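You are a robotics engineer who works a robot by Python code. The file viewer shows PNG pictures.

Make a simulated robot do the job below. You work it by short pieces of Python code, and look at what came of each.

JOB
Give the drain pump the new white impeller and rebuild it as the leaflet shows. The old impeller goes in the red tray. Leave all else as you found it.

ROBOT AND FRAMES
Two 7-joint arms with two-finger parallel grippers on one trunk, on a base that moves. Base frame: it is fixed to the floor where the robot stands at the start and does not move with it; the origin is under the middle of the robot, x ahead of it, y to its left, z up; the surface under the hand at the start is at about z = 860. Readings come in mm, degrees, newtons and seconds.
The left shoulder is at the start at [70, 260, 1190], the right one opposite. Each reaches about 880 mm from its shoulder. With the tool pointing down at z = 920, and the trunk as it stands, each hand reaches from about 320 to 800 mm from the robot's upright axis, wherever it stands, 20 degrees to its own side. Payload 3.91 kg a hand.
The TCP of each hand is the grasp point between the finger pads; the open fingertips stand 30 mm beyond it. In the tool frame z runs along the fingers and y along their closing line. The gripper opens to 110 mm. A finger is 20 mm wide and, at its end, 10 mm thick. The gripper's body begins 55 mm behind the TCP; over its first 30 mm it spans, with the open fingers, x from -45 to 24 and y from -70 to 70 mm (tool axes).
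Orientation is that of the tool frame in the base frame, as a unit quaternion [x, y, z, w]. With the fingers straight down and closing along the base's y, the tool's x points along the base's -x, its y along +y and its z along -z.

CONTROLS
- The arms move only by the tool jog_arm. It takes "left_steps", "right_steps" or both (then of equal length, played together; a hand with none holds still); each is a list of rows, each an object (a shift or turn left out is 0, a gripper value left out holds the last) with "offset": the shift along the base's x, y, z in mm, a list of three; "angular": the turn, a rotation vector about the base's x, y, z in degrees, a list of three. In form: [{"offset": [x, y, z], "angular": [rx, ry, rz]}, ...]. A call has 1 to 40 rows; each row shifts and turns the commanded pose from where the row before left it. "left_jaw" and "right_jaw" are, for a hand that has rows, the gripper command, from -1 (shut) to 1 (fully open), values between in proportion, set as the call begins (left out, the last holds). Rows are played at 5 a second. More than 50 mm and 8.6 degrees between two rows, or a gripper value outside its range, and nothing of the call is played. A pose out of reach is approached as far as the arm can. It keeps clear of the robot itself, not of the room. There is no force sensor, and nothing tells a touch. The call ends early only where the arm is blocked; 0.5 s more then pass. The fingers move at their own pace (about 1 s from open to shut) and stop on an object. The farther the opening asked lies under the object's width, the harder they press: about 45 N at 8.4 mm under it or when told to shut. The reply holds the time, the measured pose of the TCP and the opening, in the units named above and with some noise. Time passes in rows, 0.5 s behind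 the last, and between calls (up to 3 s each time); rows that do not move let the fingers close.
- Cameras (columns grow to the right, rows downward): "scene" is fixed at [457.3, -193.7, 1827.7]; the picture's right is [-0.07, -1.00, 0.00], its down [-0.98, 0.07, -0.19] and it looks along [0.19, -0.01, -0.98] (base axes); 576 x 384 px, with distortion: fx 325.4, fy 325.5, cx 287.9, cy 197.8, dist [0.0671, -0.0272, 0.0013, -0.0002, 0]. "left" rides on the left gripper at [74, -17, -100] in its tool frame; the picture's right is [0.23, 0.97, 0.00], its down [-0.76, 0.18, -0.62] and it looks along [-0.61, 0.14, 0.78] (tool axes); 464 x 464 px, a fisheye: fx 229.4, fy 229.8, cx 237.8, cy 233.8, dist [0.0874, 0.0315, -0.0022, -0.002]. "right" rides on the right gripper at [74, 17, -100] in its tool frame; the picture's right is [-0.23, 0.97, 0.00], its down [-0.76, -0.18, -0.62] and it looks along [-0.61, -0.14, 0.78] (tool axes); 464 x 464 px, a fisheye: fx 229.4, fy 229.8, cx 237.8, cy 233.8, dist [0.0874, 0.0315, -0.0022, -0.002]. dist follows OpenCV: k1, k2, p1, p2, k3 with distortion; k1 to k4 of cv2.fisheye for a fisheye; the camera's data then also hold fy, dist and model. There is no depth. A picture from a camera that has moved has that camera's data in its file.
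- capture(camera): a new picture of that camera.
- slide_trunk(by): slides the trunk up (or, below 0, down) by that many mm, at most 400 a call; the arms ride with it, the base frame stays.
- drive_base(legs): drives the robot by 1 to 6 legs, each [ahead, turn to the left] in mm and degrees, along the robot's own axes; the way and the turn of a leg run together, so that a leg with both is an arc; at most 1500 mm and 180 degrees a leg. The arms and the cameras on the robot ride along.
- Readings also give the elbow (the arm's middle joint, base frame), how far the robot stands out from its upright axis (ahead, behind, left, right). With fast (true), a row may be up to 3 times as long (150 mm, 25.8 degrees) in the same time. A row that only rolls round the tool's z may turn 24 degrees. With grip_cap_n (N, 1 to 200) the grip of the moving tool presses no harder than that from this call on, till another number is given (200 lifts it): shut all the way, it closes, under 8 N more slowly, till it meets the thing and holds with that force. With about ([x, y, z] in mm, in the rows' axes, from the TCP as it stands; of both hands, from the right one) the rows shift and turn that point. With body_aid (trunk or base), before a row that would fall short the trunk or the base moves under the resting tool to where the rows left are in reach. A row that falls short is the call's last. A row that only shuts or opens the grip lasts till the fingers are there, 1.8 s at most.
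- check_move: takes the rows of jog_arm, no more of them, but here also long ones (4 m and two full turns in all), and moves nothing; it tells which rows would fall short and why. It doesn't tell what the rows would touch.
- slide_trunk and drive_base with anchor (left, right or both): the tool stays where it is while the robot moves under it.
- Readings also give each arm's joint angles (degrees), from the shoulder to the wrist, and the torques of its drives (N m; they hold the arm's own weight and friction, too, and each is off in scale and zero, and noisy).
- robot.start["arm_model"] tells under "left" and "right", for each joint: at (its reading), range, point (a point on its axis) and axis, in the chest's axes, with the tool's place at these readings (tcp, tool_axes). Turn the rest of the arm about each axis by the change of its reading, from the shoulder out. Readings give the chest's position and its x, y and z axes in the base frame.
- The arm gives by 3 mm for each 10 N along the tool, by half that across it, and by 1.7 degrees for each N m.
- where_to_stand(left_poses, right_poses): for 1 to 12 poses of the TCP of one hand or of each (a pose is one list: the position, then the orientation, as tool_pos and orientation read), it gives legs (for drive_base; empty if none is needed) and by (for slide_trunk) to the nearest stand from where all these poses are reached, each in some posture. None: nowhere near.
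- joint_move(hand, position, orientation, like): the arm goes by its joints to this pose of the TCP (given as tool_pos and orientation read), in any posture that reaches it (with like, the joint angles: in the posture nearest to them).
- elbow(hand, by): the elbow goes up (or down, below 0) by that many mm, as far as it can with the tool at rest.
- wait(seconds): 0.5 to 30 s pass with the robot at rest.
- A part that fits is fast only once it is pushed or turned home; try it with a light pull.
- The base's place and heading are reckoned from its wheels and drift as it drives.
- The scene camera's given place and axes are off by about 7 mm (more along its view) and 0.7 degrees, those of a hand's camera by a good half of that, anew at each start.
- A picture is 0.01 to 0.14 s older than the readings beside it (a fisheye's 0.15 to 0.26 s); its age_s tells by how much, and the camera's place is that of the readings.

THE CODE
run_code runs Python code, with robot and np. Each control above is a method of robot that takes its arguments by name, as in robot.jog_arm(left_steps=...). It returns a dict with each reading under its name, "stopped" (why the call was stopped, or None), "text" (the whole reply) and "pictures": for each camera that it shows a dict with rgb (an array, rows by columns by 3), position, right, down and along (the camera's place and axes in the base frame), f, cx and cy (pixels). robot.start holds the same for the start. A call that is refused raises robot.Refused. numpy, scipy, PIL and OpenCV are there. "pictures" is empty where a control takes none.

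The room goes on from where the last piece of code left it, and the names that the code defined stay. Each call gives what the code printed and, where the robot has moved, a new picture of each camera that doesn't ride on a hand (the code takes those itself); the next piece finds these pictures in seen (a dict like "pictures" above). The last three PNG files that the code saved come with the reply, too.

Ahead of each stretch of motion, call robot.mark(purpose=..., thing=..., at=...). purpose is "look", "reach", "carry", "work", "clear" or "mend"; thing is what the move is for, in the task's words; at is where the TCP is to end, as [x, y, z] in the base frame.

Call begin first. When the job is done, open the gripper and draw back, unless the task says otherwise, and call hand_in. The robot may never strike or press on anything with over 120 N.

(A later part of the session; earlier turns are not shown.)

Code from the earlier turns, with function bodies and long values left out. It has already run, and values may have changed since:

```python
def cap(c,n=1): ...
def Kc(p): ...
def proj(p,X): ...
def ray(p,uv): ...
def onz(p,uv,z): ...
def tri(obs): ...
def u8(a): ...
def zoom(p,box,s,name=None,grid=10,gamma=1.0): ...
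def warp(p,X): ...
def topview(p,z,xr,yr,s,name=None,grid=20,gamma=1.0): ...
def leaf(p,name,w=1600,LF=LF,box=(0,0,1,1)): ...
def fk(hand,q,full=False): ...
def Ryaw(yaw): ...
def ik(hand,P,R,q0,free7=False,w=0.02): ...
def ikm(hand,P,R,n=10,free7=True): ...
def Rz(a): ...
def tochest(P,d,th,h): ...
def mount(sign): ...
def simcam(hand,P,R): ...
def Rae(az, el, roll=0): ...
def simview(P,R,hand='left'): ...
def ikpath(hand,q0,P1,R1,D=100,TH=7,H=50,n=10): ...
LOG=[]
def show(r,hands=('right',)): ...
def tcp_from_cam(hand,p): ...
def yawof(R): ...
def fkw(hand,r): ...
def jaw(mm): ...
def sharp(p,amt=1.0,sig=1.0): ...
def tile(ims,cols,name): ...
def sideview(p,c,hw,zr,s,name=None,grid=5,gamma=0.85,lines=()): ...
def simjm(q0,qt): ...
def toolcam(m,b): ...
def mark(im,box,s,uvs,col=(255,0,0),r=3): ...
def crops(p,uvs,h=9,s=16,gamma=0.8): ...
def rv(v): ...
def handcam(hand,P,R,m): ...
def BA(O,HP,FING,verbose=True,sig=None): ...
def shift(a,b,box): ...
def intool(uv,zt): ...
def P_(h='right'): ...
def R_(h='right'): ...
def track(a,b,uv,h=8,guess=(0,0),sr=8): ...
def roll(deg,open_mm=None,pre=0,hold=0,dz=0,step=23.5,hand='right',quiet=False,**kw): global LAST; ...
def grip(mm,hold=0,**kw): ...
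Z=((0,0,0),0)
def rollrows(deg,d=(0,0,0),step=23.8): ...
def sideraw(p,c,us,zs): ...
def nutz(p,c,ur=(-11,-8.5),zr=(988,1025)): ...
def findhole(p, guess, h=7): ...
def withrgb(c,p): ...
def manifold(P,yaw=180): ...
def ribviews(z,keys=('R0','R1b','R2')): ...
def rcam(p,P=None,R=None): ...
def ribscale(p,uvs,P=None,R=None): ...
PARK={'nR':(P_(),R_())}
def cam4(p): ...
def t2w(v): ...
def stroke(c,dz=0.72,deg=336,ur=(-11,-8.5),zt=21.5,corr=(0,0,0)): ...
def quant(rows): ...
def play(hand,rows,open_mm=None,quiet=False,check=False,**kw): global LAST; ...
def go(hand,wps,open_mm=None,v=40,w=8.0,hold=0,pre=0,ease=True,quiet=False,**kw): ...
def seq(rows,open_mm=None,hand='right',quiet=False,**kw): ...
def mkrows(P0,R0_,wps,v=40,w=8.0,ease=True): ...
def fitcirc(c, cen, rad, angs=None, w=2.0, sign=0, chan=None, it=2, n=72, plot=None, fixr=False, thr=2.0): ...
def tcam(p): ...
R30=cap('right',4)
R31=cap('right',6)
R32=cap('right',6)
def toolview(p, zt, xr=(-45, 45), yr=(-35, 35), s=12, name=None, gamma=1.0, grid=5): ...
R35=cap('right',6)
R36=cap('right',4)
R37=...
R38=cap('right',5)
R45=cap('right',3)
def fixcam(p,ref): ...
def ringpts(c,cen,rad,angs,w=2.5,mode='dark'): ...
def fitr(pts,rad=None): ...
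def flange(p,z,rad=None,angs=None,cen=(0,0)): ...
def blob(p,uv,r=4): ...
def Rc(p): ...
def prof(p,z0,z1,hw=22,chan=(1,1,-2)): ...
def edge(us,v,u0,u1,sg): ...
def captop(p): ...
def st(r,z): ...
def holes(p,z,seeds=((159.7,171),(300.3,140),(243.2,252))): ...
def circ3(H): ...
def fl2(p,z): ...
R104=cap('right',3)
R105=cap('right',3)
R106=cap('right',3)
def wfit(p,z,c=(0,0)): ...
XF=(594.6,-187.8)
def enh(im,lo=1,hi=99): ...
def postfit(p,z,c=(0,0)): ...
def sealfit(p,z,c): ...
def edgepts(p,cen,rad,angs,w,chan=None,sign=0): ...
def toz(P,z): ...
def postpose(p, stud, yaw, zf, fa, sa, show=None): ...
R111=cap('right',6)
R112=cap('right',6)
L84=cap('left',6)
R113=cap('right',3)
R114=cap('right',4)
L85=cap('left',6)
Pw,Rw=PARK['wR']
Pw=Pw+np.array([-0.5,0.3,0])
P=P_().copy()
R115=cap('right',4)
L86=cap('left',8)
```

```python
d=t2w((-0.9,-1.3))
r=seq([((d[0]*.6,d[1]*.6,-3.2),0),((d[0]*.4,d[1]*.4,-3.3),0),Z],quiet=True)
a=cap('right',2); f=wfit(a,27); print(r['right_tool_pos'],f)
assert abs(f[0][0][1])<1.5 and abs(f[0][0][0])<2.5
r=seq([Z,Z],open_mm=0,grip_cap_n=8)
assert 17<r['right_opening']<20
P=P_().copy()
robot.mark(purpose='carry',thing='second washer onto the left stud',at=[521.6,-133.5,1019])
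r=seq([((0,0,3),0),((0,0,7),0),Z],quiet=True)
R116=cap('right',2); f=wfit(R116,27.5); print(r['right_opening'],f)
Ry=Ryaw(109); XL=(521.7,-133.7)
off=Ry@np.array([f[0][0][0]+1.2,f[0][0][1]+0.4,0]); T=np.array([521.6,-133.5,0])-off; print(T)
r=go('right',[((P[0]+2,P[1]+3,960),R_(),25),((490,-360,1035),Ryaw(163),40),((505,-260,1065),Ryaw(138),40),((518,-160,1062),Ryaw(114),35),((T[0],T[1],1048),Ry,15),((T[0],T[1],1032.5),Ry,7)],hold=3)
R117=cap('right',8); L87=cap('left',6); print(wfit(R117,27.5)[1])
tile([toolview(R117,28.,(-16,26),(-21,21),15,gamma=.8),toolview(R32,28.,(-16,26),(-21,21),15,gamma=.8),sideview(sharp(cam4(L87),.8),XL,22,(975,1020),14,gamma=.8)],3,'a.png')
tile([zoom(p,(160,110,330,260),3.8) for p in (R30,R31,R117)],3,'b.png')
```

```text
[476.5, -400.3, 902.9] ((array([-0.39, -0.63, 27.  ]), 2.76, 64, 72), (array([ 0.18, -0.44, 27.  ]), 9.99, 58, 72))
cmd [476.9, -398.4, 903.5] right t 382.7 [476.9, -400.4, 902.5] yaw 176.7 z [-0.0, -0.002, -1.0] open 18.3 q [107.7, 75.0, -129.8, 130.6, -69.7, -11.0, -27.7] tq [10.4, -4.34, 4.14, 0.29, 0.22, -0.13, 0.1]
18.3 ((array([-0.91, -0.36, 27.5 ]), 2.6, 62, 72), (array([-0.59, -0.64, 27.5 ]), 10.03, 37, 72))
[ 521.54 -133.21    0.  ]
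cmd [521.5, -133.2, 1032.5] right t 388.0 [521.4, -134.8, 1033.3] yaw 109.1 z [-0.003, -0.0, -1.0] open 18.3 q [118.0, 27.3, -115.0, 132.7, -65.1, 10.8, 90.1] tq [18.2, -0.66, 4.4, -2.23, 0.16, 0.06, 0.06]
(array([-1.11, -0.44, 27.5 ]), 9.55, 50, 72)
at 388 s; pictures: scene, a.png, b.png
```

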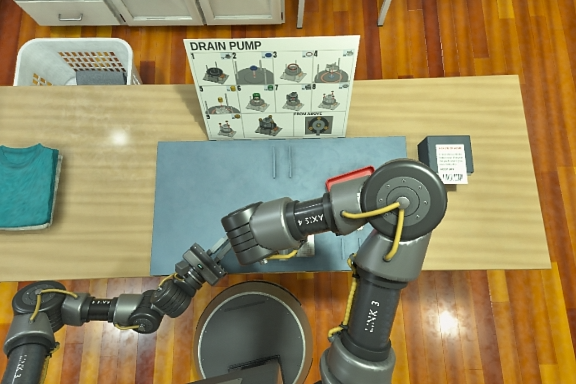

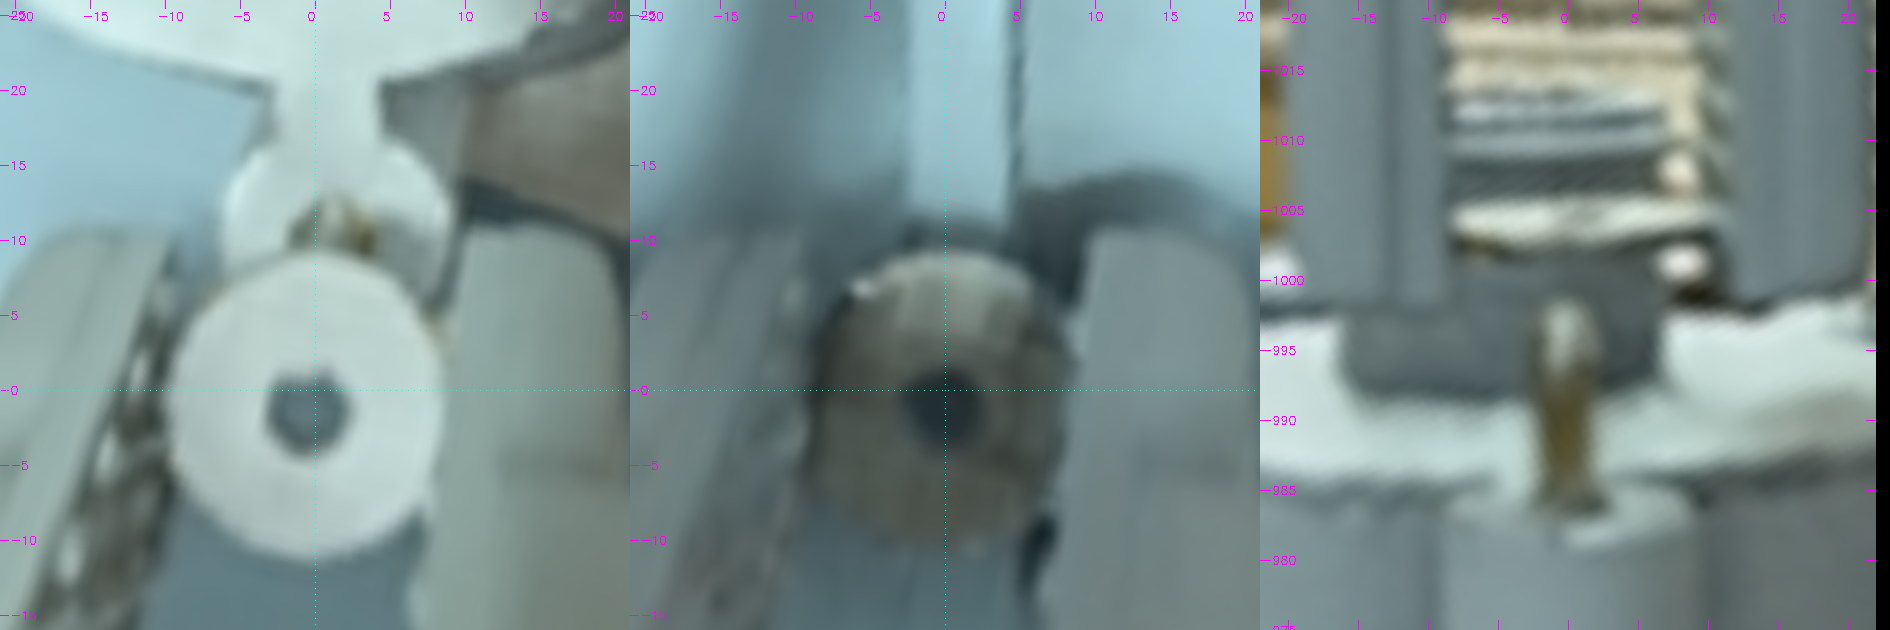

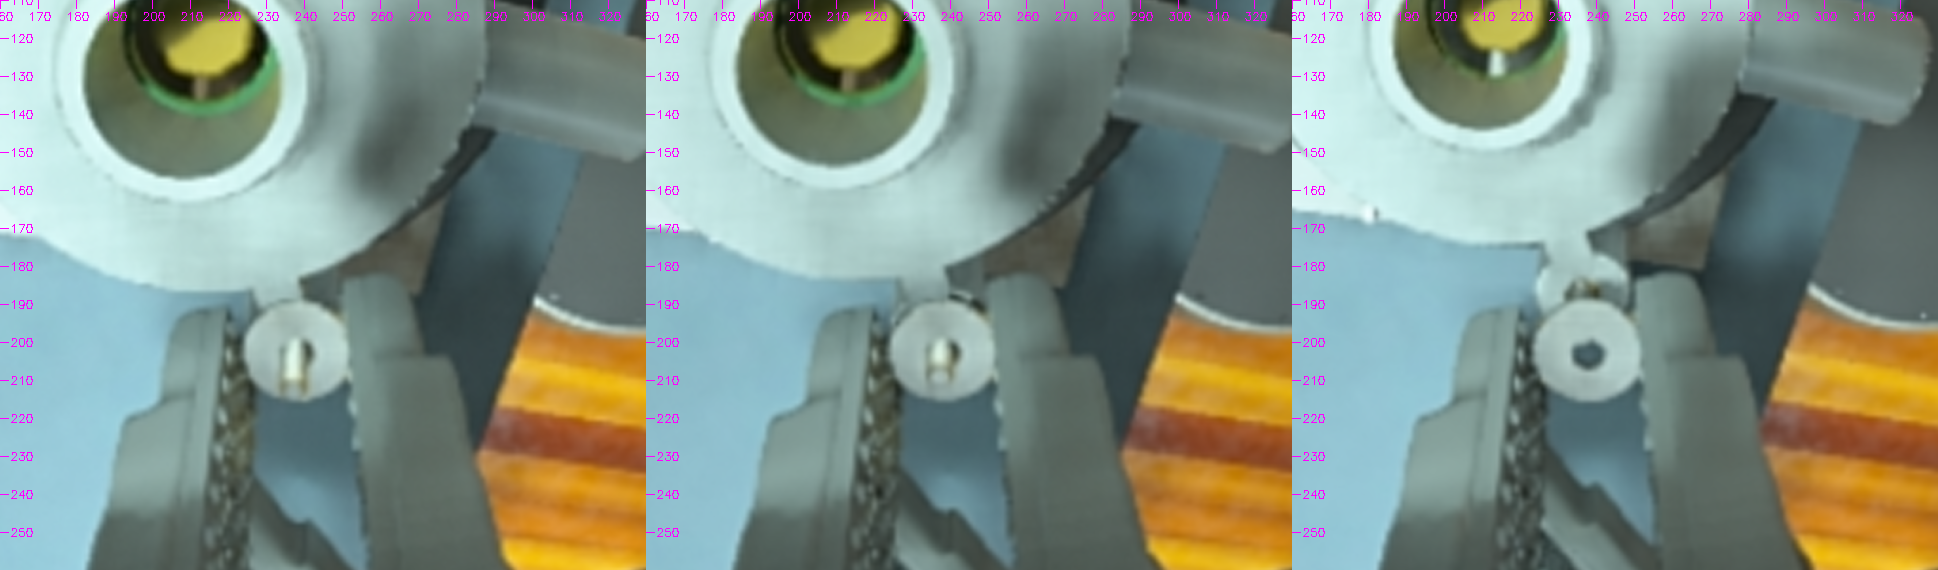

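```python
zw,zp=25.0,45.3
h=fitcirc(tcam(R117),(0.3,0,zw),2.8,w=1.5,sign=1); o=fitcirc(tcam(R117),(0.3,0,zw),9.4,w=1.5,angs=np.arange(120,241,4.),sign=-1)
po=fitcirc(tcam(R117),(1.7,-0.5,zp),8.9,angs=np.r_[-100:-35:3.,35:80:3.],w=1.8,fixr=True,sign=-1,thr=1)
bo=fitcirc(tcam(R117),(1.7,-0.5,zp),3.4,angs=np.r_[-85:86:5.],w=1.5,fixr=True,sign=1,thr=1)
print(h,o,po,bo,sep='\n')
tile([toolview(R117,zp,(-10,14),(-12,12),26,grid=2),toolview(R117,zw,(-12,12),(-12,12),26,grid=2),sideview(sharp(cam4(L87),.8),XL,13,(978,1008),21,gamma=.8,grid=2)],3,'a.png')
# where the studs stand in their bores (cover seated)
tile([toolview(R106,34.,(c[0]-11,c[0]+11),(c[1]-11,c[1]+11),28,grid=2) for c in holes(R105,34.)],3,'b.png'); print(holes(R104,34.))
```

```text
(array([ 0.18, -0.14, 25.  ]), 2.72, 71, 72)
(array([-0.12,  0.05, 25.  ]), 8.98, 30, 31)
(array([ 1.28, -0.66, 45.3 ]), 8.9, 37, 37)
(array([ 1.  , -1.02, 45.3 ]), 3.4, 25, 35)
[[ 30.11 -44.41]
 [ 29.74  44.61]
 [-50.48  -7.24]]
at 388 s; pictures: a.png, b.png
```

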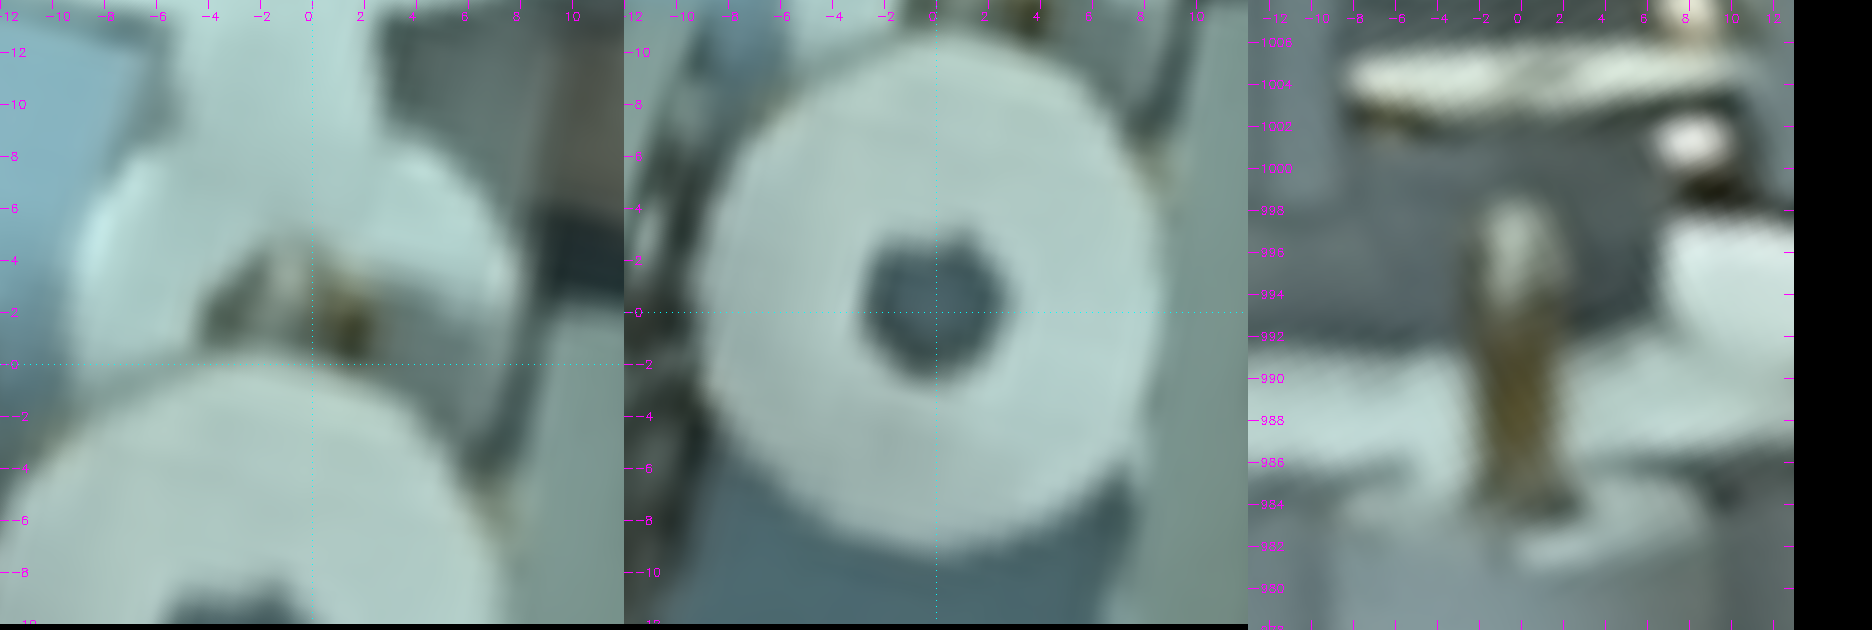

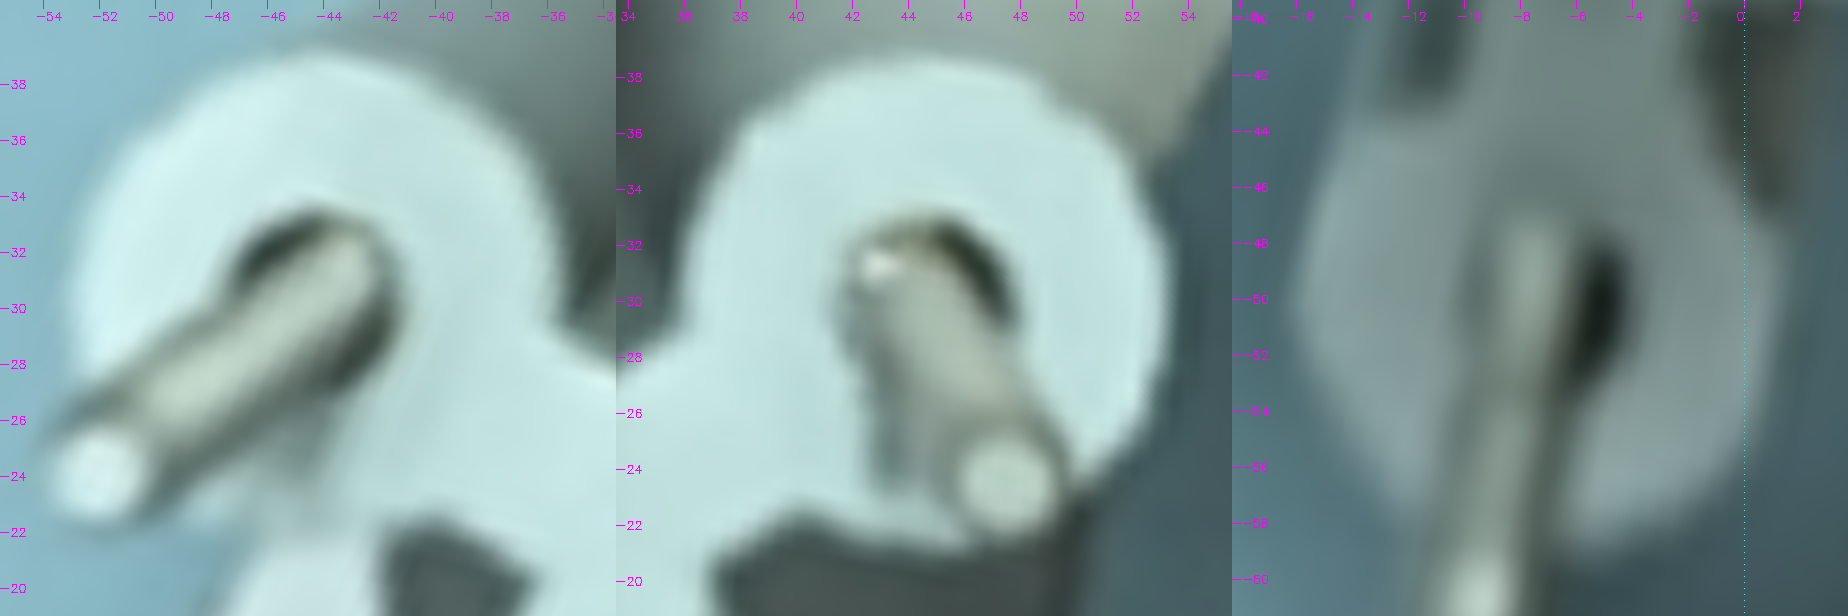

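```python
d=t2w((0.75,-1.05))
r=seq([((d[0],d[1],-1.0),0),((0,0,-1.5),0),Z,Z])
R118=cap('right',8); L88=cap('left',6)
def Lfit(p,zp): return fitcirc(tcam(p),(0.5,-0.3,zp),8.9,angs=np.r_[-85:-35:3.,35:75:3.],w=2,fixr=True,sign=-1,thr=1)
print(Lfit(R118,42.8))
tile([toolview(R118,zw,(-10,18),(-14,14),22,grid=2),sideview(sharp(cam4(L88),.8),XL,13,(978,1008),21,gamma=.8,grid=2)],2,'a.png')
```

```text
cmd [522.7, -133.6, 1030.0] right t 388.9 [522.2, -132.9, 1031.0] yaw 109.1 z [0.0, -0.0, -1.0] open 18.3 q [117.6, 27.2, -115.2, 132.3, -65.1, 10.5, 89.9] tq [17.53, -0.75, 4.26, -2.03, 0.19, -0.09, 0.09]
(array([ 1.65,  1.04, 42.8 ]), 8.9, 24, 31)
at 389 s; pictures: scene, a.png
```

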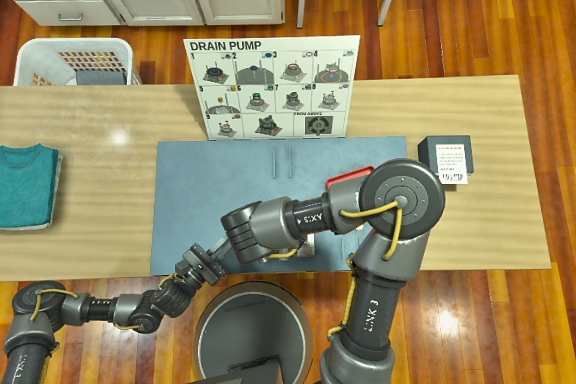

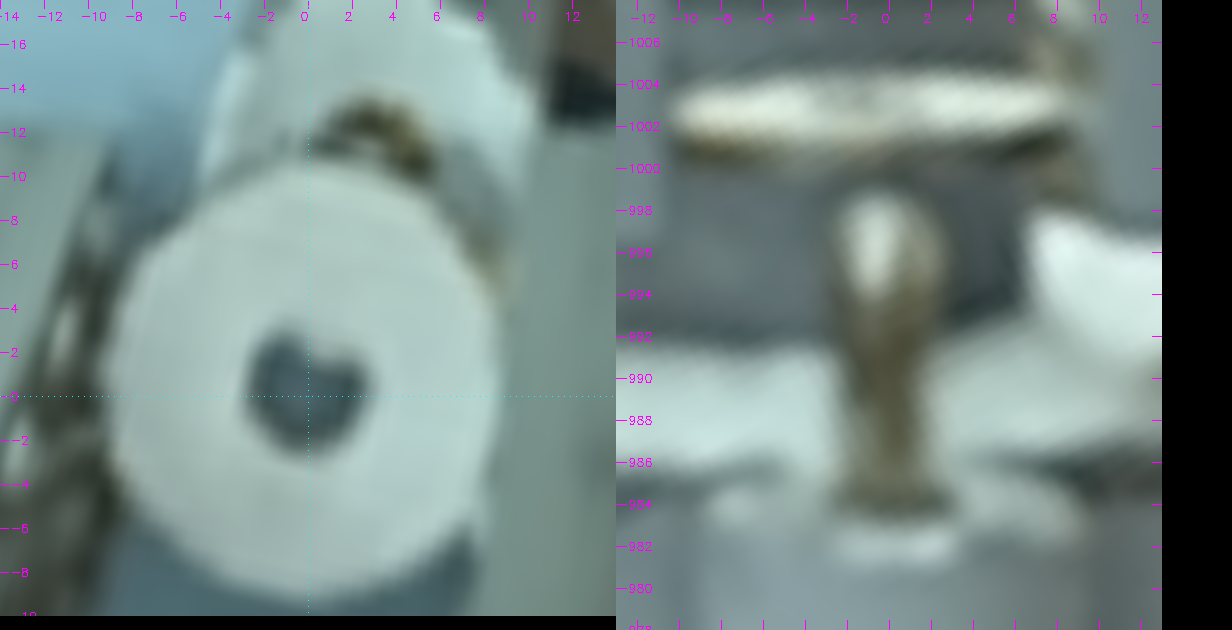

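```python
d=t2w((0.55,0.45))
r=seq([((d[0],d[1],-1.2),0),((0,0,-1.6),0),((0,0,-1.6),0),((0,0,-1.6),0),Z,Z])
R119=cap('right',4); L89=cap('left',6)
tile([toolview(R119,zw,(-10,18),(-14,14),22,grid=2),sideview(sharp(cam4(L89),.8),XL,13,(978,1008),21,gamma=.8,grid=2)],2,'a.png')
```

```text
cmd [522.5, -134.3, 1024.0] right t 390.2 [522.6, -134.0, 1025.6] yaw 109.1 z [-0.003, -0.0, -1.0] open 18.3 q [116.7, 27.1, -115.5, 132.3, -65.0, 9.4, 89.8] tq [17.17, -0.51, 4.17, -2.12, 0.19, -0.12, 0.03]
at 390 s; pictures: scene, a.png
```

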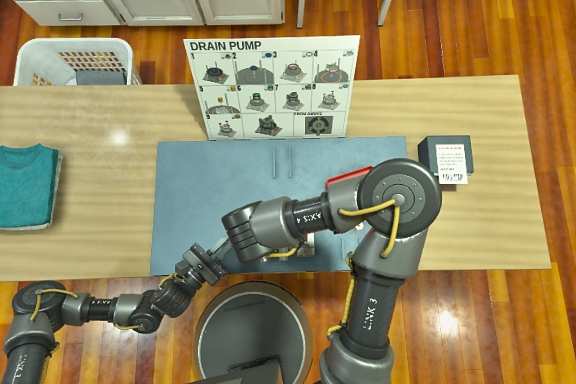

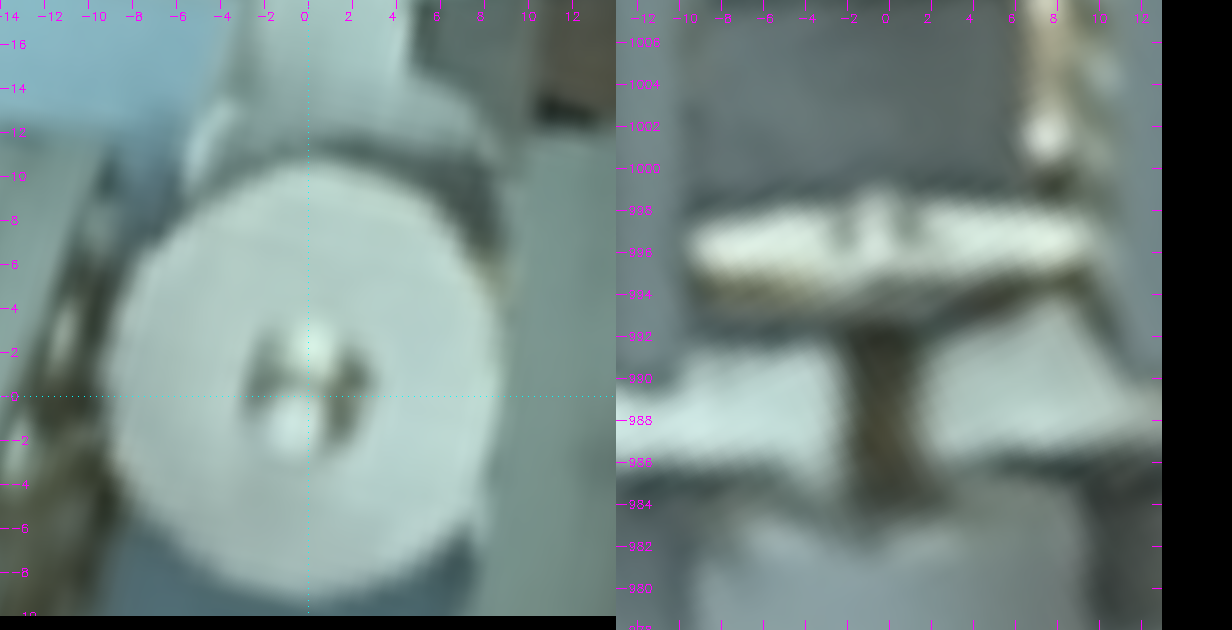

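```python
r=seq([((0,0,-2.5),0),((0,0,-3),0)],quiet=True)
robot.mark(purpose='clear',thing='second washer',at=[522.5,-134.3,1055])
r=seq([Z],open_mm=30,quiet=True)
f=wfit(R45,27.5,(1,0)); print(f)
Pw,Rw=PARK['wF']; Pw=Pw+Rw@np.array([f[0][0][0]-0.3,f[0][0][1]-0.5,0]); print(Pw)
robot.mark(purpose='reach',thing='third washer',at=[float(x) for x in Pw])
P=P_().copy()
r=go('right',[((P[0],P[1],1042),R_(),14),((519,-155,1062),Ryaw(113),28),((505,-270,1060),Ryaw(138),45),((486,-405,1005),Ryaw(168),45),((Pw[0],Pw[1],945),Rw,32),((Pw[0],Pw[1],910),Rw,12)],open_mm=30,hold=3)
R120=cap('right',4); L90=cap('left',8)
print(wfit(R120,33))
tile([toolview(R120,33,(-20,20),(-20,20),15,gamma=.8),sideview(sharp(cam4(L90),.8),XL,20,(970,1010),15,gamma=.8)],2,'a.png')
```

```text
((array([ 1.55, -0.64, 27.5 ]), 2.65, 70, 72), (array([ 1.77, -0.58, 27.5 ]), 9.79, 66, 72))
[ 476.71 -448.93  905.  ]
cmd [476.7, -448.9, 910.0] right t 395.6 [477.0, -449.8, 911.6] yaw 176.6 z [-0.002, -0.002, -1.0] open 30.3 q [114.9, 82.9, -131.5, 125.8, -74.7, -7.3, -38.9] tq [8.28, -7.46, 4.79, -0.09, 0.24, -0.12, 0.08]
((array([-1.45,  0.99, 33.  ]), 2.74, 69, 72), (array([-0.99,  0.96, 33.  ]), 9.83, 51, 72))
at 396 s; pictures: scene, a.png
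```

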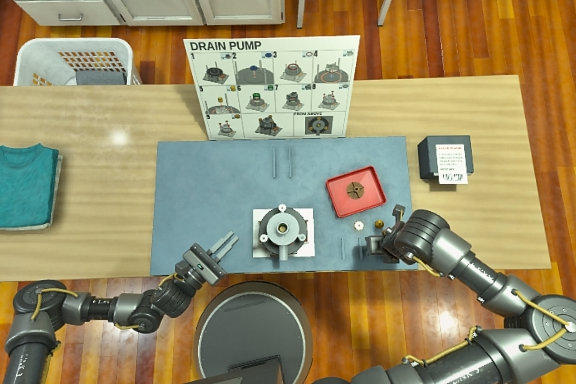

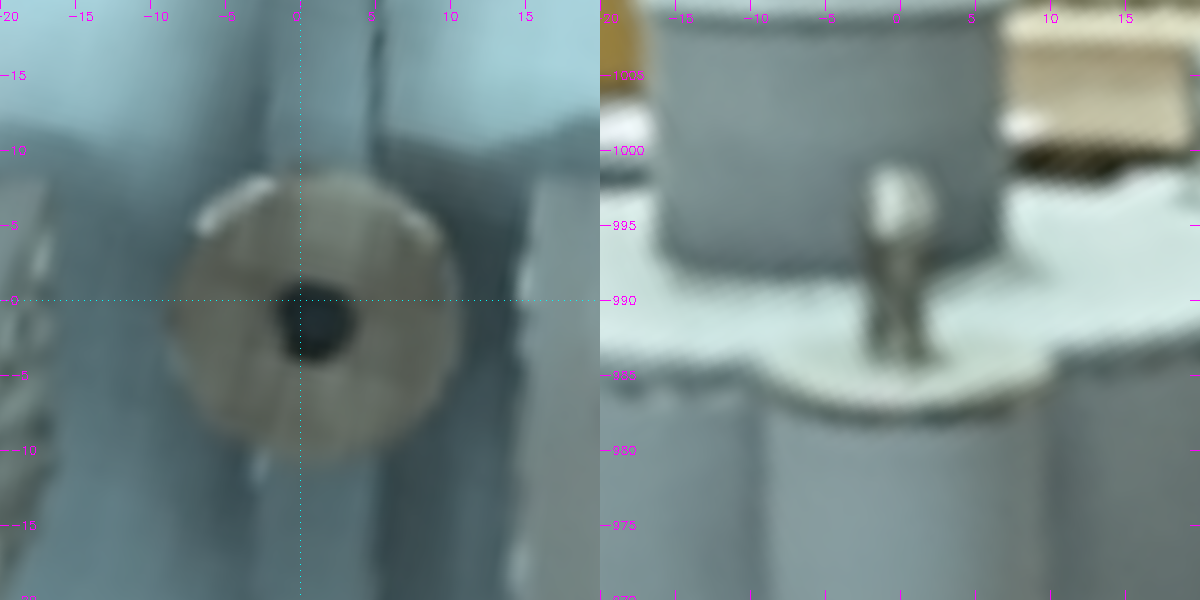

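```python
d=t2w((-0.9,1.1))
r=seq([((d[0]*.6,d[1]*.6,-3.2),0),((d[0]*.4,d[1]*.4,-3.3),0),Z],quiet=True)
a=cap('right',2); f=wfit(a,27); print(r['right_tool_pos'],f)
assert abs(f[0][0][1])<1.6 and abs(f[0][0][0])<2.5 and r['right_tool_pos'][2]<906
r=seq([Z,Z],open_mm=0,grip_cap_n=8)
assert 17<r['right_opening']<20
P=P_().copy()
robot.mark(purpose='carry',thing='third washer onto the right stud',at=[515.1,-232,1019])
r=seq([((0,0,3),0),((0,0,7),0),Z],quiet=True)
R121=cap('right',2); f=wfit(R121,27.5); print(r['right_opening'],f); f0=wfit(R38,27.5); print(f0)
Ry=Ryaw(74); XR=(515.0,-231.7)
off=Ry@np.array([f[0][0][0]-f0[0][0][0],f[0][0][1]-f0[0][0][1],0]); T=np.array([515.1,-232,0])-off; print(T)
r=go('right',[((P[0]+2,P[1]+5,960),R_(),25),((490,-390,1030),Ryaw(152),40),((505,-300,1060),Ryaw(108),40),((513,-243,1056),Ryaw(78),30),((T[0],T[1],1046),Ry,12),((T[0],T[1],1031),Ry,7)],hold=3)
R122=cap('right',8); L91=cap('left',6); print(wfit(R122,27.5))
tile([toolview(R122,26.,(-16,26),(-21,21),15,gamma=.8),toolview(R37,26.,(-16,26),(-21,21),15,gamma=.8),sideview(sharp(cam4(L91),.8),XR,22,(975,1020),14,gamma=.8)],3,'a.png')
```

```text
[477.2, -448.8, 904.0] ((array([-0.43,  0.45, 27.  ]), 2.71, 62, 72), (array([ 0.01,  0.61, 27.  ]), 9.88, 64, 72))
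cmd [475.7, -449.9, 903.5] right t 398.5 [477.2, -448.8, 904.4] yaw 176.6 z [-0.002, -0.002, -1.0] open 18.3 q [113.6, 82.8, -131.7, 125.2, -73.4, -8.0, -39.5] tq [8.36, -7.29, 4.92, 0.07, 0.21, -0.07, 0.05]
18.3 ((array([-0.58, -0.35, 27.5 ]), 2.27, 60, 72), (array([-0.48, -0.46, 27.5 ]), 9.84, 34, 72))
((array([ 0.28,  0.06, 27.5 ]), 2.38, 55, 72), (array([ 0.04,  0.27, 27.5 ]), 9.94, 36, 72))
[ 514.47 -232.71    0.  ]
cmd [514.5, -232.7, 1031.0] right t 403.7 [514.2, -232.6, 1031.1] yaw 73.7 z [0.002, 0.001, -1.0] open 18.3 q [122.8, 43.2, -122.7, 138.4, -66.7, 8.8, 113.4] tq [15.85, -4.29, 4.09, -1.79, 0.15, 0.02, 0.08]
((array([-1.17, -0.4 , 27.5 ]), 2.76, 72, 72), (array([-0.91, -0.71, 27.5 ]), 9.72, 36, 72))
at 404 s; pictures: scene, a.png
```

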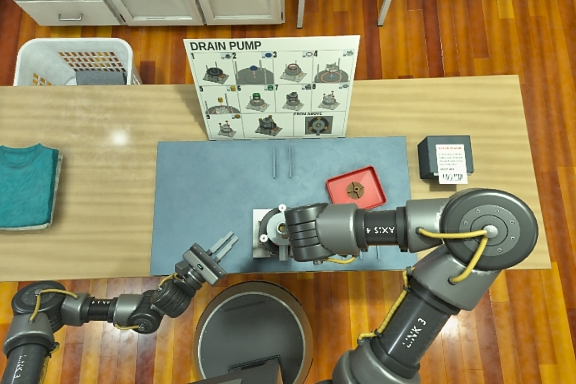

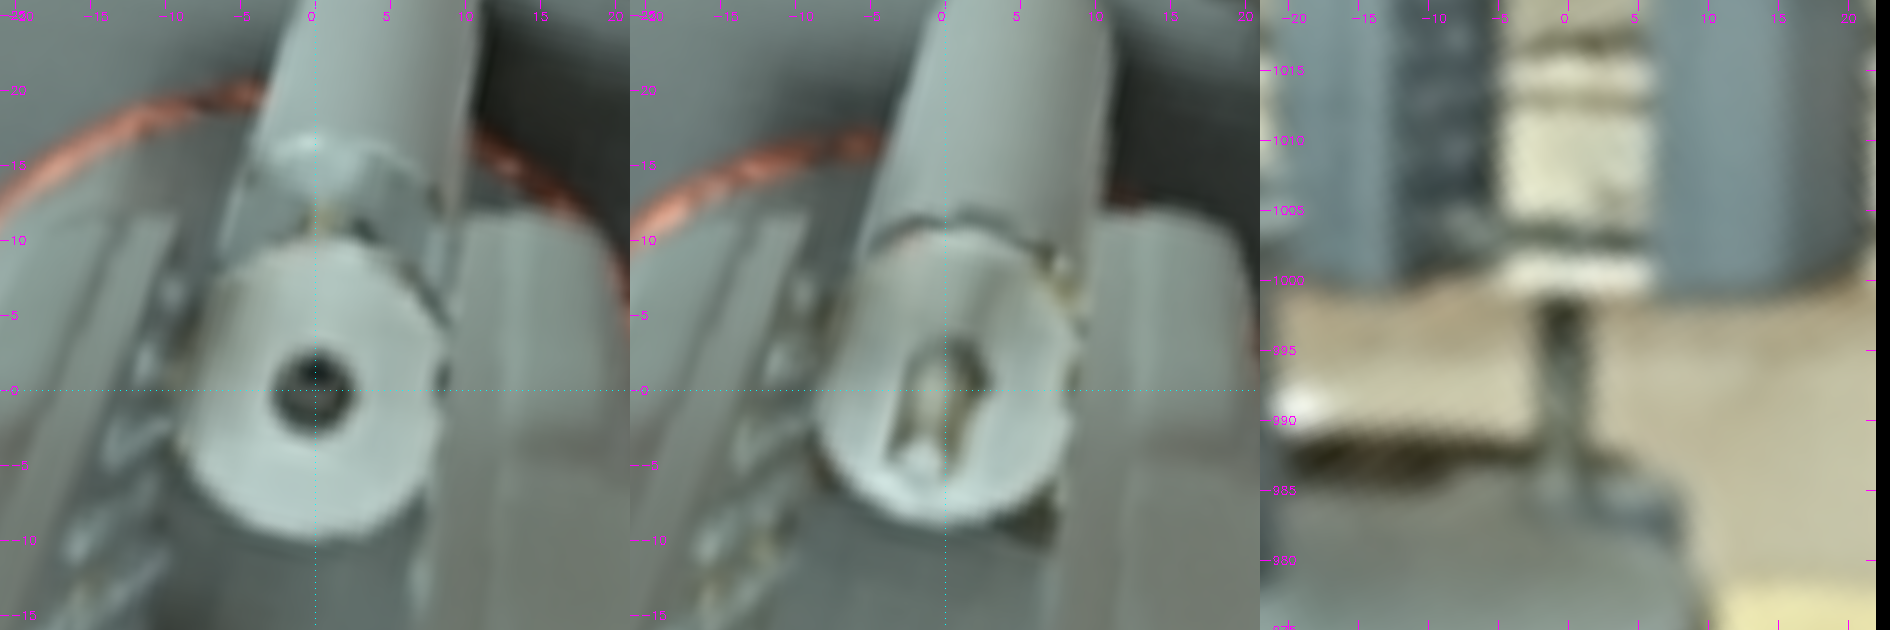

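```python
h=fitcirc(tcam(R122),(0,0,25.8),2.8,w=1.5,sign=1); print(h)
print(postfit(R122,45.5,(-0.5,-1.5)))
FR=np.arange(-45,60,1.5); SR=np.r_[-38:-14:1.5,14:40:1.5]
for nm,p,c in (('R35',R35,1019.3),('R36',R36,1016.4),('R37',R37,1020.4),('R122',R122,1031)): print(nm,postpose(p,'R',74,c-933,FR,SR))
print(wfit(R36,27.5)[1],wfit(R37,27.5)[1],wfit(R122,27.5)[1])
tile([toolview(R122,45.5,(-10,14),(-12,12),26,grid=2),enh(toolview(R122,25.8,(-6,6),(-6,6),52,grid=2)),toolview(R37,27.5,(-12,12),(-12,12),26,grid=2)],3,'a.png')
```

```text
(array([-0.17, -0.17, 25.8 ]), 2.72, 72, 72)
(array([-0.81, -2.33, 45.5 ]), 9.0, 26, 42)
R35 (array([ 1.35, -1.54, 87.85, -1.94]), 'foot', array([-0.12, -1.81]), 'rim', array([ 2.  , -0.84]), 0.47)
R36 (array([-0.57, -1.16, 89.46, -2.38]), 'foot', array([-0.7 , -0.24]), 'rim', array([1.29, 0.18]), 0.26)
R37 (array([ 1.16,  0.22, 87.42, -1.46]), 'foot', array([-0.69, -0.52]), 'rim', array([ 1.18, -0.1 ]), 0.44)
R122 (array([ -0.71,  -0.78, 103.01,  -1.8 ]), 'foot', array([-0.43, -1.2 ]), 'rim', array([0.82, 0.37]), 0.26)
(array([-0.42,  0.08, 27.5 ]), 9.46, 61, 72) (array([ 0.1 , -0.28, 27.5 ]), 9.68, 36, 72) (array([-0.91, -0.71, 27.5 ]), 9.72, 36, 72)
at 404 s; pictures: a.png
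```

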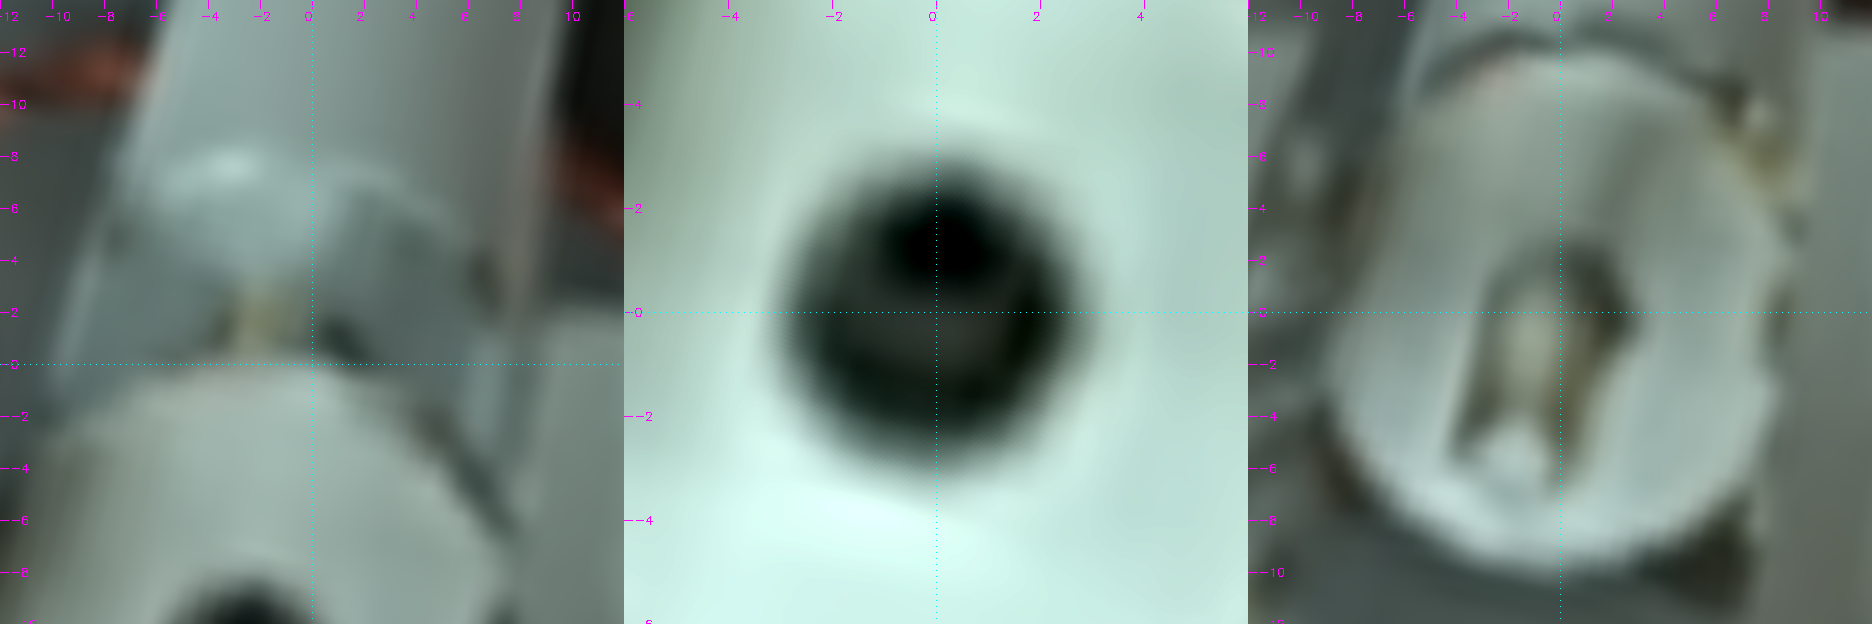

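```python
d=t2w((-0.4,-0.75))
r=seq([((d[0],d[1],-1.2),0),((0,0,-1.6),0),((0,0,-1.8),0),((0,0,-1.9),0),Z,Z])
R123=cap('right',4); L92=cap('left',6)
print(wfit(R123,27.5)[1])
tile([toolview(R123,25.8,(-12,16),(-14,14),22,grid=2),sideview(sharp(cam4(L92),.8),XR,13,(978,1008),21,gamma=.8,grid=2)],2,'a.png')
```

```text
cmd [515.3, -232.5, 1024.5] right t 405.0 [516.3, -232.1, 1024.8] yaw 73.7 z [0.003, 0.002, -1.0] open 18.3 q [121.7, 43.4, -123.0, 138.2, -66.5, 7.6, 113.0] tq [14.8, -3.76, 3.36, -1.46, -0.62, 0.14, 0.12]
(array([-0.82, -0.7 , 27.5 ]), 9.8, 38, 72)
at 405 s; pictures: scene, a.png
```

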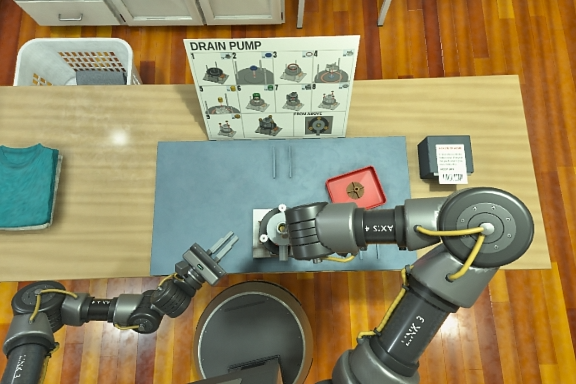

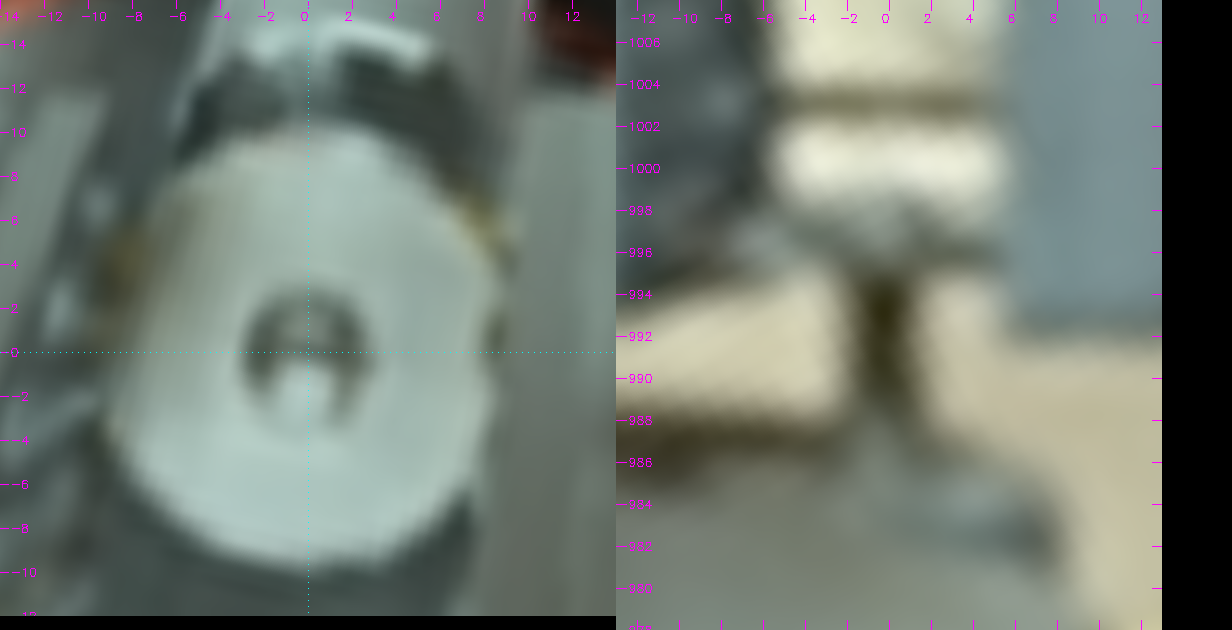

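```python
r=seq([((-0.3,0,-2.5),0),((0,0,-3),0)],quiet=True)
robot.mark(purpose='clear',thing='third washer',at=[515,-232.5,1055])
r=seq([Z],open_mm=36)
R124=cap('right',4); L93=cap('left',6)
tile([toolview(R124,28,(-16,16),(-16,16),19,grid=2),sideview(sharp(cam4(L93),.8),XR,22,(975,1020),14,gamma=.8)],2,'a.png')
for i,(h,(P,R),r_) in enumerate(LOG[:56]):
    print(i,h[0],P,round(float(np.degrees(np.arctan2(-R[1,0],-R[0,0]))),1),r_['right_tool_pos'],r_['right_opening'],r_['right_joint angles'][6],r_['right_joint torques'])
```

```text
cmd [515.0, -232.5, 1019.0] right t 406.3 [515.5, -233.1, 1019.4] yaw 73.7 z [0.002, 0.004, -1.0] open 36.1 q [120.8, 43.4, -123.2, 138.0, -66.4, 6.6, 112.7] tq [15.43, -4.63, 4.03, -1.81, 0.15, -0.01, 0.15]
0 l [ 769.13  -88.59 1017.8 ] 162.0 [539.8, -286.7, 1140.5] 110.1 164.0 [12.59, 7.79, 3.41, -4.66, 0.16, -0.03, 0.08]
1 l [519.74 -34.53 943.95] 132.0 [539.9, -287.0, 1140.2] 110.1 164.1 [12.93, 8.68, 3.23, -4.83, 0.23, 0.01, 0.09]
2 r [ 513. -232. 1023.] 22.0 [512.6, -231.7, 1022.3] 38.2 164.4 [14.9, 4.6, 3.4, -2.11, 0.22, -0.07, 0.05]
3 r [ 514.8 -231.3 1024.3] 22.0 [514.9, -231.1, 1023.1] 38.2 164.4 [15.23, 4.82, 3.52, -1.76, 0.23, -0.1, 0.07]
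4 r [ 514.8 -231.3 1024.3] 22.0 [514.9, -230.9, 1023.0] 22.5 164.4 [15.49, 4.86, 3.66, -2.0, 0.12, 0.09, -0.04]
5 r [ 514.8 -231.3 1024.3] -168.0 [515.8, -231.6, 1023.7] 22.5 -5.3 [15.13, 5.07, 3.24, -0.36, 0.27, 0.37, 0.0]
6 r [ 514.8 -231.3 1024.3] -8.0 [514.8, -230.5, 1025.1] 22.1 -165.7 [14.59, 4.23, 3.4, -1.57, 0.46, 0.03, 0.0]
7 r [ 514.8 -231.3 1024.3] 100.0 [515.5, -231.3, 1022.6] 33.3 86.5 [15.13, 4.36, 3.74, -1.83, 0.14, -0.07, 0.02]
8 r [ 514.8 -231.3 1024.3] 22.0 [515.6, -230.3, 1023.0] 33.3 164.4 [15.98, 4.22, 3.64, -2.06, 0.15, -0.01, 0.04]
9 r [ 514.8 -231.3 1024.3] 22.0 [515.9, -230.6, 1022.9] 23.3 164.4 [15.37, 5.25, 3.75, -1.65, 0.46, 0.03, 0.05]
10 r [ 514.8 -231.3 1026.5] 22.0 [515.9, -230.6, 1023.0] 23.3 164.5 [17.26, 4.19, 4.6, -1.98, -0.01, 0.25, 0.02]
11 r [ 514.8 -231.3 1025. ] -8.0 [515.0, -231.8, 1024.8] 23.2 -165.3 [15.25, 5.14, 3.5, -1.0, 0.38, 0.48, 0.13]
12 r [ 514.8 -231.3 1025. ] 100.0 [515.0, -232.1, 1024.7] 33.1 86.7 [15.76, 4.26, 3.73, -2.0, 0.14, 0.03, 0.07]
13 r [ 514.8 -231.3 1025. ] 19.0 [514.2, -229.7, 1022.7] 33.1 167.4 [15.5, 4.64, 3.49, -1.56, 0.18, -0.11, 0.04]
14 r [ 514.8  -231.3  1025.75] -5.0 [516.0, -231.0, 1024.6] 23.6 -168.3 [14.96, 5.09, 3.47, -0.63, 0.18, 0.36, 0.13]
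15 r [ 514.8  -231.3  1025.75] 19.0 [514.4, -230.4, 1026.1] 32.2 167.6 [16.11, 5.17, 3.48, -1.84, 0.24, -0.12, 0.07]
16 r [ 514.8  -231.3  1026.49] -5.0 [514.4, -230.6, 1026.6] 22.2 -168.4 [16.14, 4.89, 3.86, -1.88, 0.23, -0.15, 0.06]
17 r [ 514.8  -231.3  1026.49] 19.0 [515.1, -230.8, 1027.1] 32.2 167.7 [15.87, 5.08, 3.46, -1.92, 0.28, 0.03, 0.12]
18 r [ 514.8  -231.3  1027.24] -5.0 [515.2, -231.1, 1028.5] 23.6 -168.4 [16.11, 4.82, 3.9, -2.13, 0.11, 0.03, 0.12]
19 r [ 514.8  -231.3  1027.24] 19.0 [515.0, -230.8, 1028.3] 31.6 167.9 [15.65, 4.45, 3.47, -1.77, 0.3, -0.11, 0.11]
20 r [ 514.8  -231.3  1029.44] 19.0 [514.7, -231.9, 1031.0] 22.0 167.3 [15.12, 4.91, 3.72, -2.01, 0.21, -0.05, 0.08]
21 r [ 490. -515.  920.] 19.0 [491.2, -514.9, 922.2] 22.0 103.8 [8.78, 18.17, 4.98, -0.62, 0.16, -0.01, 0.1]
22 r [ 490. -515.  899.] 19.0 [489.8, -515.1, 905.9] 22.0 103.5 [6.04, 14.21, 3.37, -0.52, 0.88, -0.01, 0.09]
23 r [ 490. -515.  904.] 19.0 [489.5, -514.8, 905.3] 22.0 103.4 [7.95, 17.93, 5.1, -1.01, 0.29, 0.02, 0.03]
24 r [ 490. -515.  904.] 19.0 [489.6, -515.0, 906.1] 36.0 103.3 [8.77, 17.39, 4.8, -0.78, 0.18, -0.04, 0.07]
25 r [ 490. -515.  949.] 19.0 [489.7, -514.9, 950.9] 36.0 105.3 [8.39, 19.37, 4.63, -1.42, 0.09, 0.03, 0.04]
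26 r [ 493. -500.  990.] 19.0 [494.7, -501.0, 992.2] 36.0 109.9 [7.78, 18.06, 4.97, -1.88, 0.28, 0.07, 0.02]
27 r [ 521.2 -133.3 1024.3] 36.0 [520.0, -132.7, 1024.1] 36.0 163.7 [18.2, -0.45, 4.24, -1.78, 0.21, 0.01, 0.07]
28 r [ 521.67 -134.54 1025.3 ] 33.0 [520.1, -133.4, 1026.2] 33.1 166.2 [17.96, -0.79, 4.08, -2.2, 0.17, -0.03, 0.09]
29 r [ 521.67 -134.54 1026.02] 9.0 [521.8, -133.4, 1025.8] 23.3 -170.4 [17.35, -0.99, 2.87, -2.31, -0.49, -0.09, 0.06]
30 r [ 521.67 -134.54 1026.02] 33.0 [521.5, -134.7, 1025.4] 32.6 166.2 [17.17, -0.3, 4.03, -1.81, 0.18, -0.1, 0.04]
31 r [ 521.67 -134.54 1026.74] 9.0 [521.8, -134.6, 1025.5] 22.1 -170.1 [17.8, -0.6, 3.49, -1.8, -0.76, 0.11, 0.02]
32 r [ 521.67 -134.54 1026.74] 33.0 [522.5, -136.0, 1026.1] 32.1 166.1 [17.23, -1.54, 4.26, -2.41, 0.25, -0.09, 0.06]
33 r [ 521.67 -134.54 1027.46] 9.0 [522.3, -133.7, 1025.2] 23.7 -170.3 [16.98, 0.05, 3.53, -1.59, -0.63, 0.09, 0.06]
34 r [ 521.67 -134.54 1027.46] 33.0 [522.0, -134.8, 1024.8] 31.7 166.3 [17.02, -1.19, 4.13, -1.6, 0.13, -0.1, 0.03]
35 r [ 521.67 -134.54 1028.18] 9.0 [521.6, -133.6, 1024.7] 22.0 -170.0 [16.95, -0.84, 3.35, -1.97, -0.63, 0.11, 0.02]
36 r [ 521.67 -134.54 1028.18] 33.0 [523.1, -134.9, 1025.2] 31.9 165.9 [17.52, -0.98, 4.21, -2.15, 0.15, -0.01, 0.11]
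37 r [ 521.67 -134.54 1031.28] -87.0 [521.7, -133.8, 1027.4] 23.6 -74.1 [18.19, -1.01, 3.88, -1.88, -0.27, 0.09, 0.14]
38 r [ 542. -462.  922.] 110.0 [542.1, -460.9, 918.9] 23.6 21.2 [12.32, -6.48, 5.38, -0.56, 0.09, -0.01, 0.03]
39 r [ 542.1 -461.3  902. ] 110.2 [542.5, -462.1, 903.0] 23.6 20.4 [11.46, -5.17, 5.25, -0.27, 0.21, -0.09, 0.07]
40 r [ 542.1 -461.3  902. ] 110.2 [542.6, -462.3, 902.7] 33.6 20.4 [11.58, -4.59, 5.15, -0.52, 0.19, -0.08, 0.06]
41 r [ 594.9 -187.5 1025.7] 13.0 [595.0, -186.1, 1026.7] 33.6 164.5 [19.33, -1.67, 5.25, -2.24, 0.17, -0.01, 0.04]
42 r [ 594.4 -188.1 1024.7] 11.5 [595.1, -188.6, 1025.4] 32.2 165.9 [18.93, -2.31, 5.32, -2.39, 0.19, -0.04, 0.05]
43 r [ 594.4 -188.1 1025.4] -14.5 [595.6, -188.2, 1025.5] 22.1 -167.0 [18.28, -1.88, 3.42, -1.65, -0.46, 0.47, 0.07]
44 r [ 594.4 -188.1 1025.4] 11.5 [595.9, -187.3, 1025.5] 32.1 166.2 [18.6, -2.08, 5.39, -2.42, 0.15, -0.03, 0.09]
45 r [ 594.4 -188.1 1026.1] -14.5 [594.8, -187.9, 1027.4] 23.7 -166.9 [18.3, -2.53, 3.45, -1.26, -0.34, 0.3, 0.03]
46 r [ 594.4 -188.1 1026.1] 11.5 [594.8, -188.4, 1026.3] 31.7 166.2 [18.56, -1.7, 5.58, -2.09, 0.26, -0.13, 0.09]
47 r [ 594.4 -188.1 1026.8] -14.5 [594.9, -187.8, 1027.9] 22.2 -166.6 [18.48, -2.95, 4.24, -1.4, -0.02, 0.41, 0.03]
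48 r [ 594.4 -188.1 1026.8] 11.5 [594.6, -187.1, 1025.8] 32.1 166.7 [18.37, -1.55, 5.16, -1.94, 0.27, -0.12, 0.09]
49 r [ 594.4 -188.1 1027.5] -14.5 [594.0, -186.8, 1028.1] 23.5 -166.8 [19.03, -1.5, 4.06, -2.59, -0.4, -0.19, 0.03]
50 r [ 594.4 -188.1 1027.5] 11.5 [593.6, -190.2, 1028.3] 31.3 166.3 [18.99, -2.66, 4.93, -2.37, 0.15, -0.05, 0.05]
51 r [ 594.4 -188.1 1030.7] -63.6 [595.1, -187.6, 1030.6] 22.2 -117.9 [19.28, -1.46, 4.04, -2.61, -0.44, 0.13, 0.07]
52 r [ 544.  -402.   905.5] 177.0 [544.6, -402.6, 905.8] 22.2 -33.4 [13.84, -3.75, 5.29, -0.12, 0.11, 0.01, 0.12]
53 r [ 544.  -402.   905.5] 177.0 [544.8, -402.7, 905.7] 32.2 -33.4 [13.34, -4.04, 5.06, -0.25, 0.18, -0.07, 0.08]
54 r [ 521.7 -133.8 1019. ] 109.0 [522.7, -134.1, 1018.7] 32.2 89.8 [18.33, -0.49, 4.42, -1.68, 0.2, -0.02, 0.08]
55 r [ 521.6 -133.5 1016.4] 109.0 [522.3, -132.9, 1016.0] 32.2 89.9 [17.75, -1.38, 4.52, -1.4, 0.21, -0.11, 0.13]
at 406 s; pictures: scene, a.png
```

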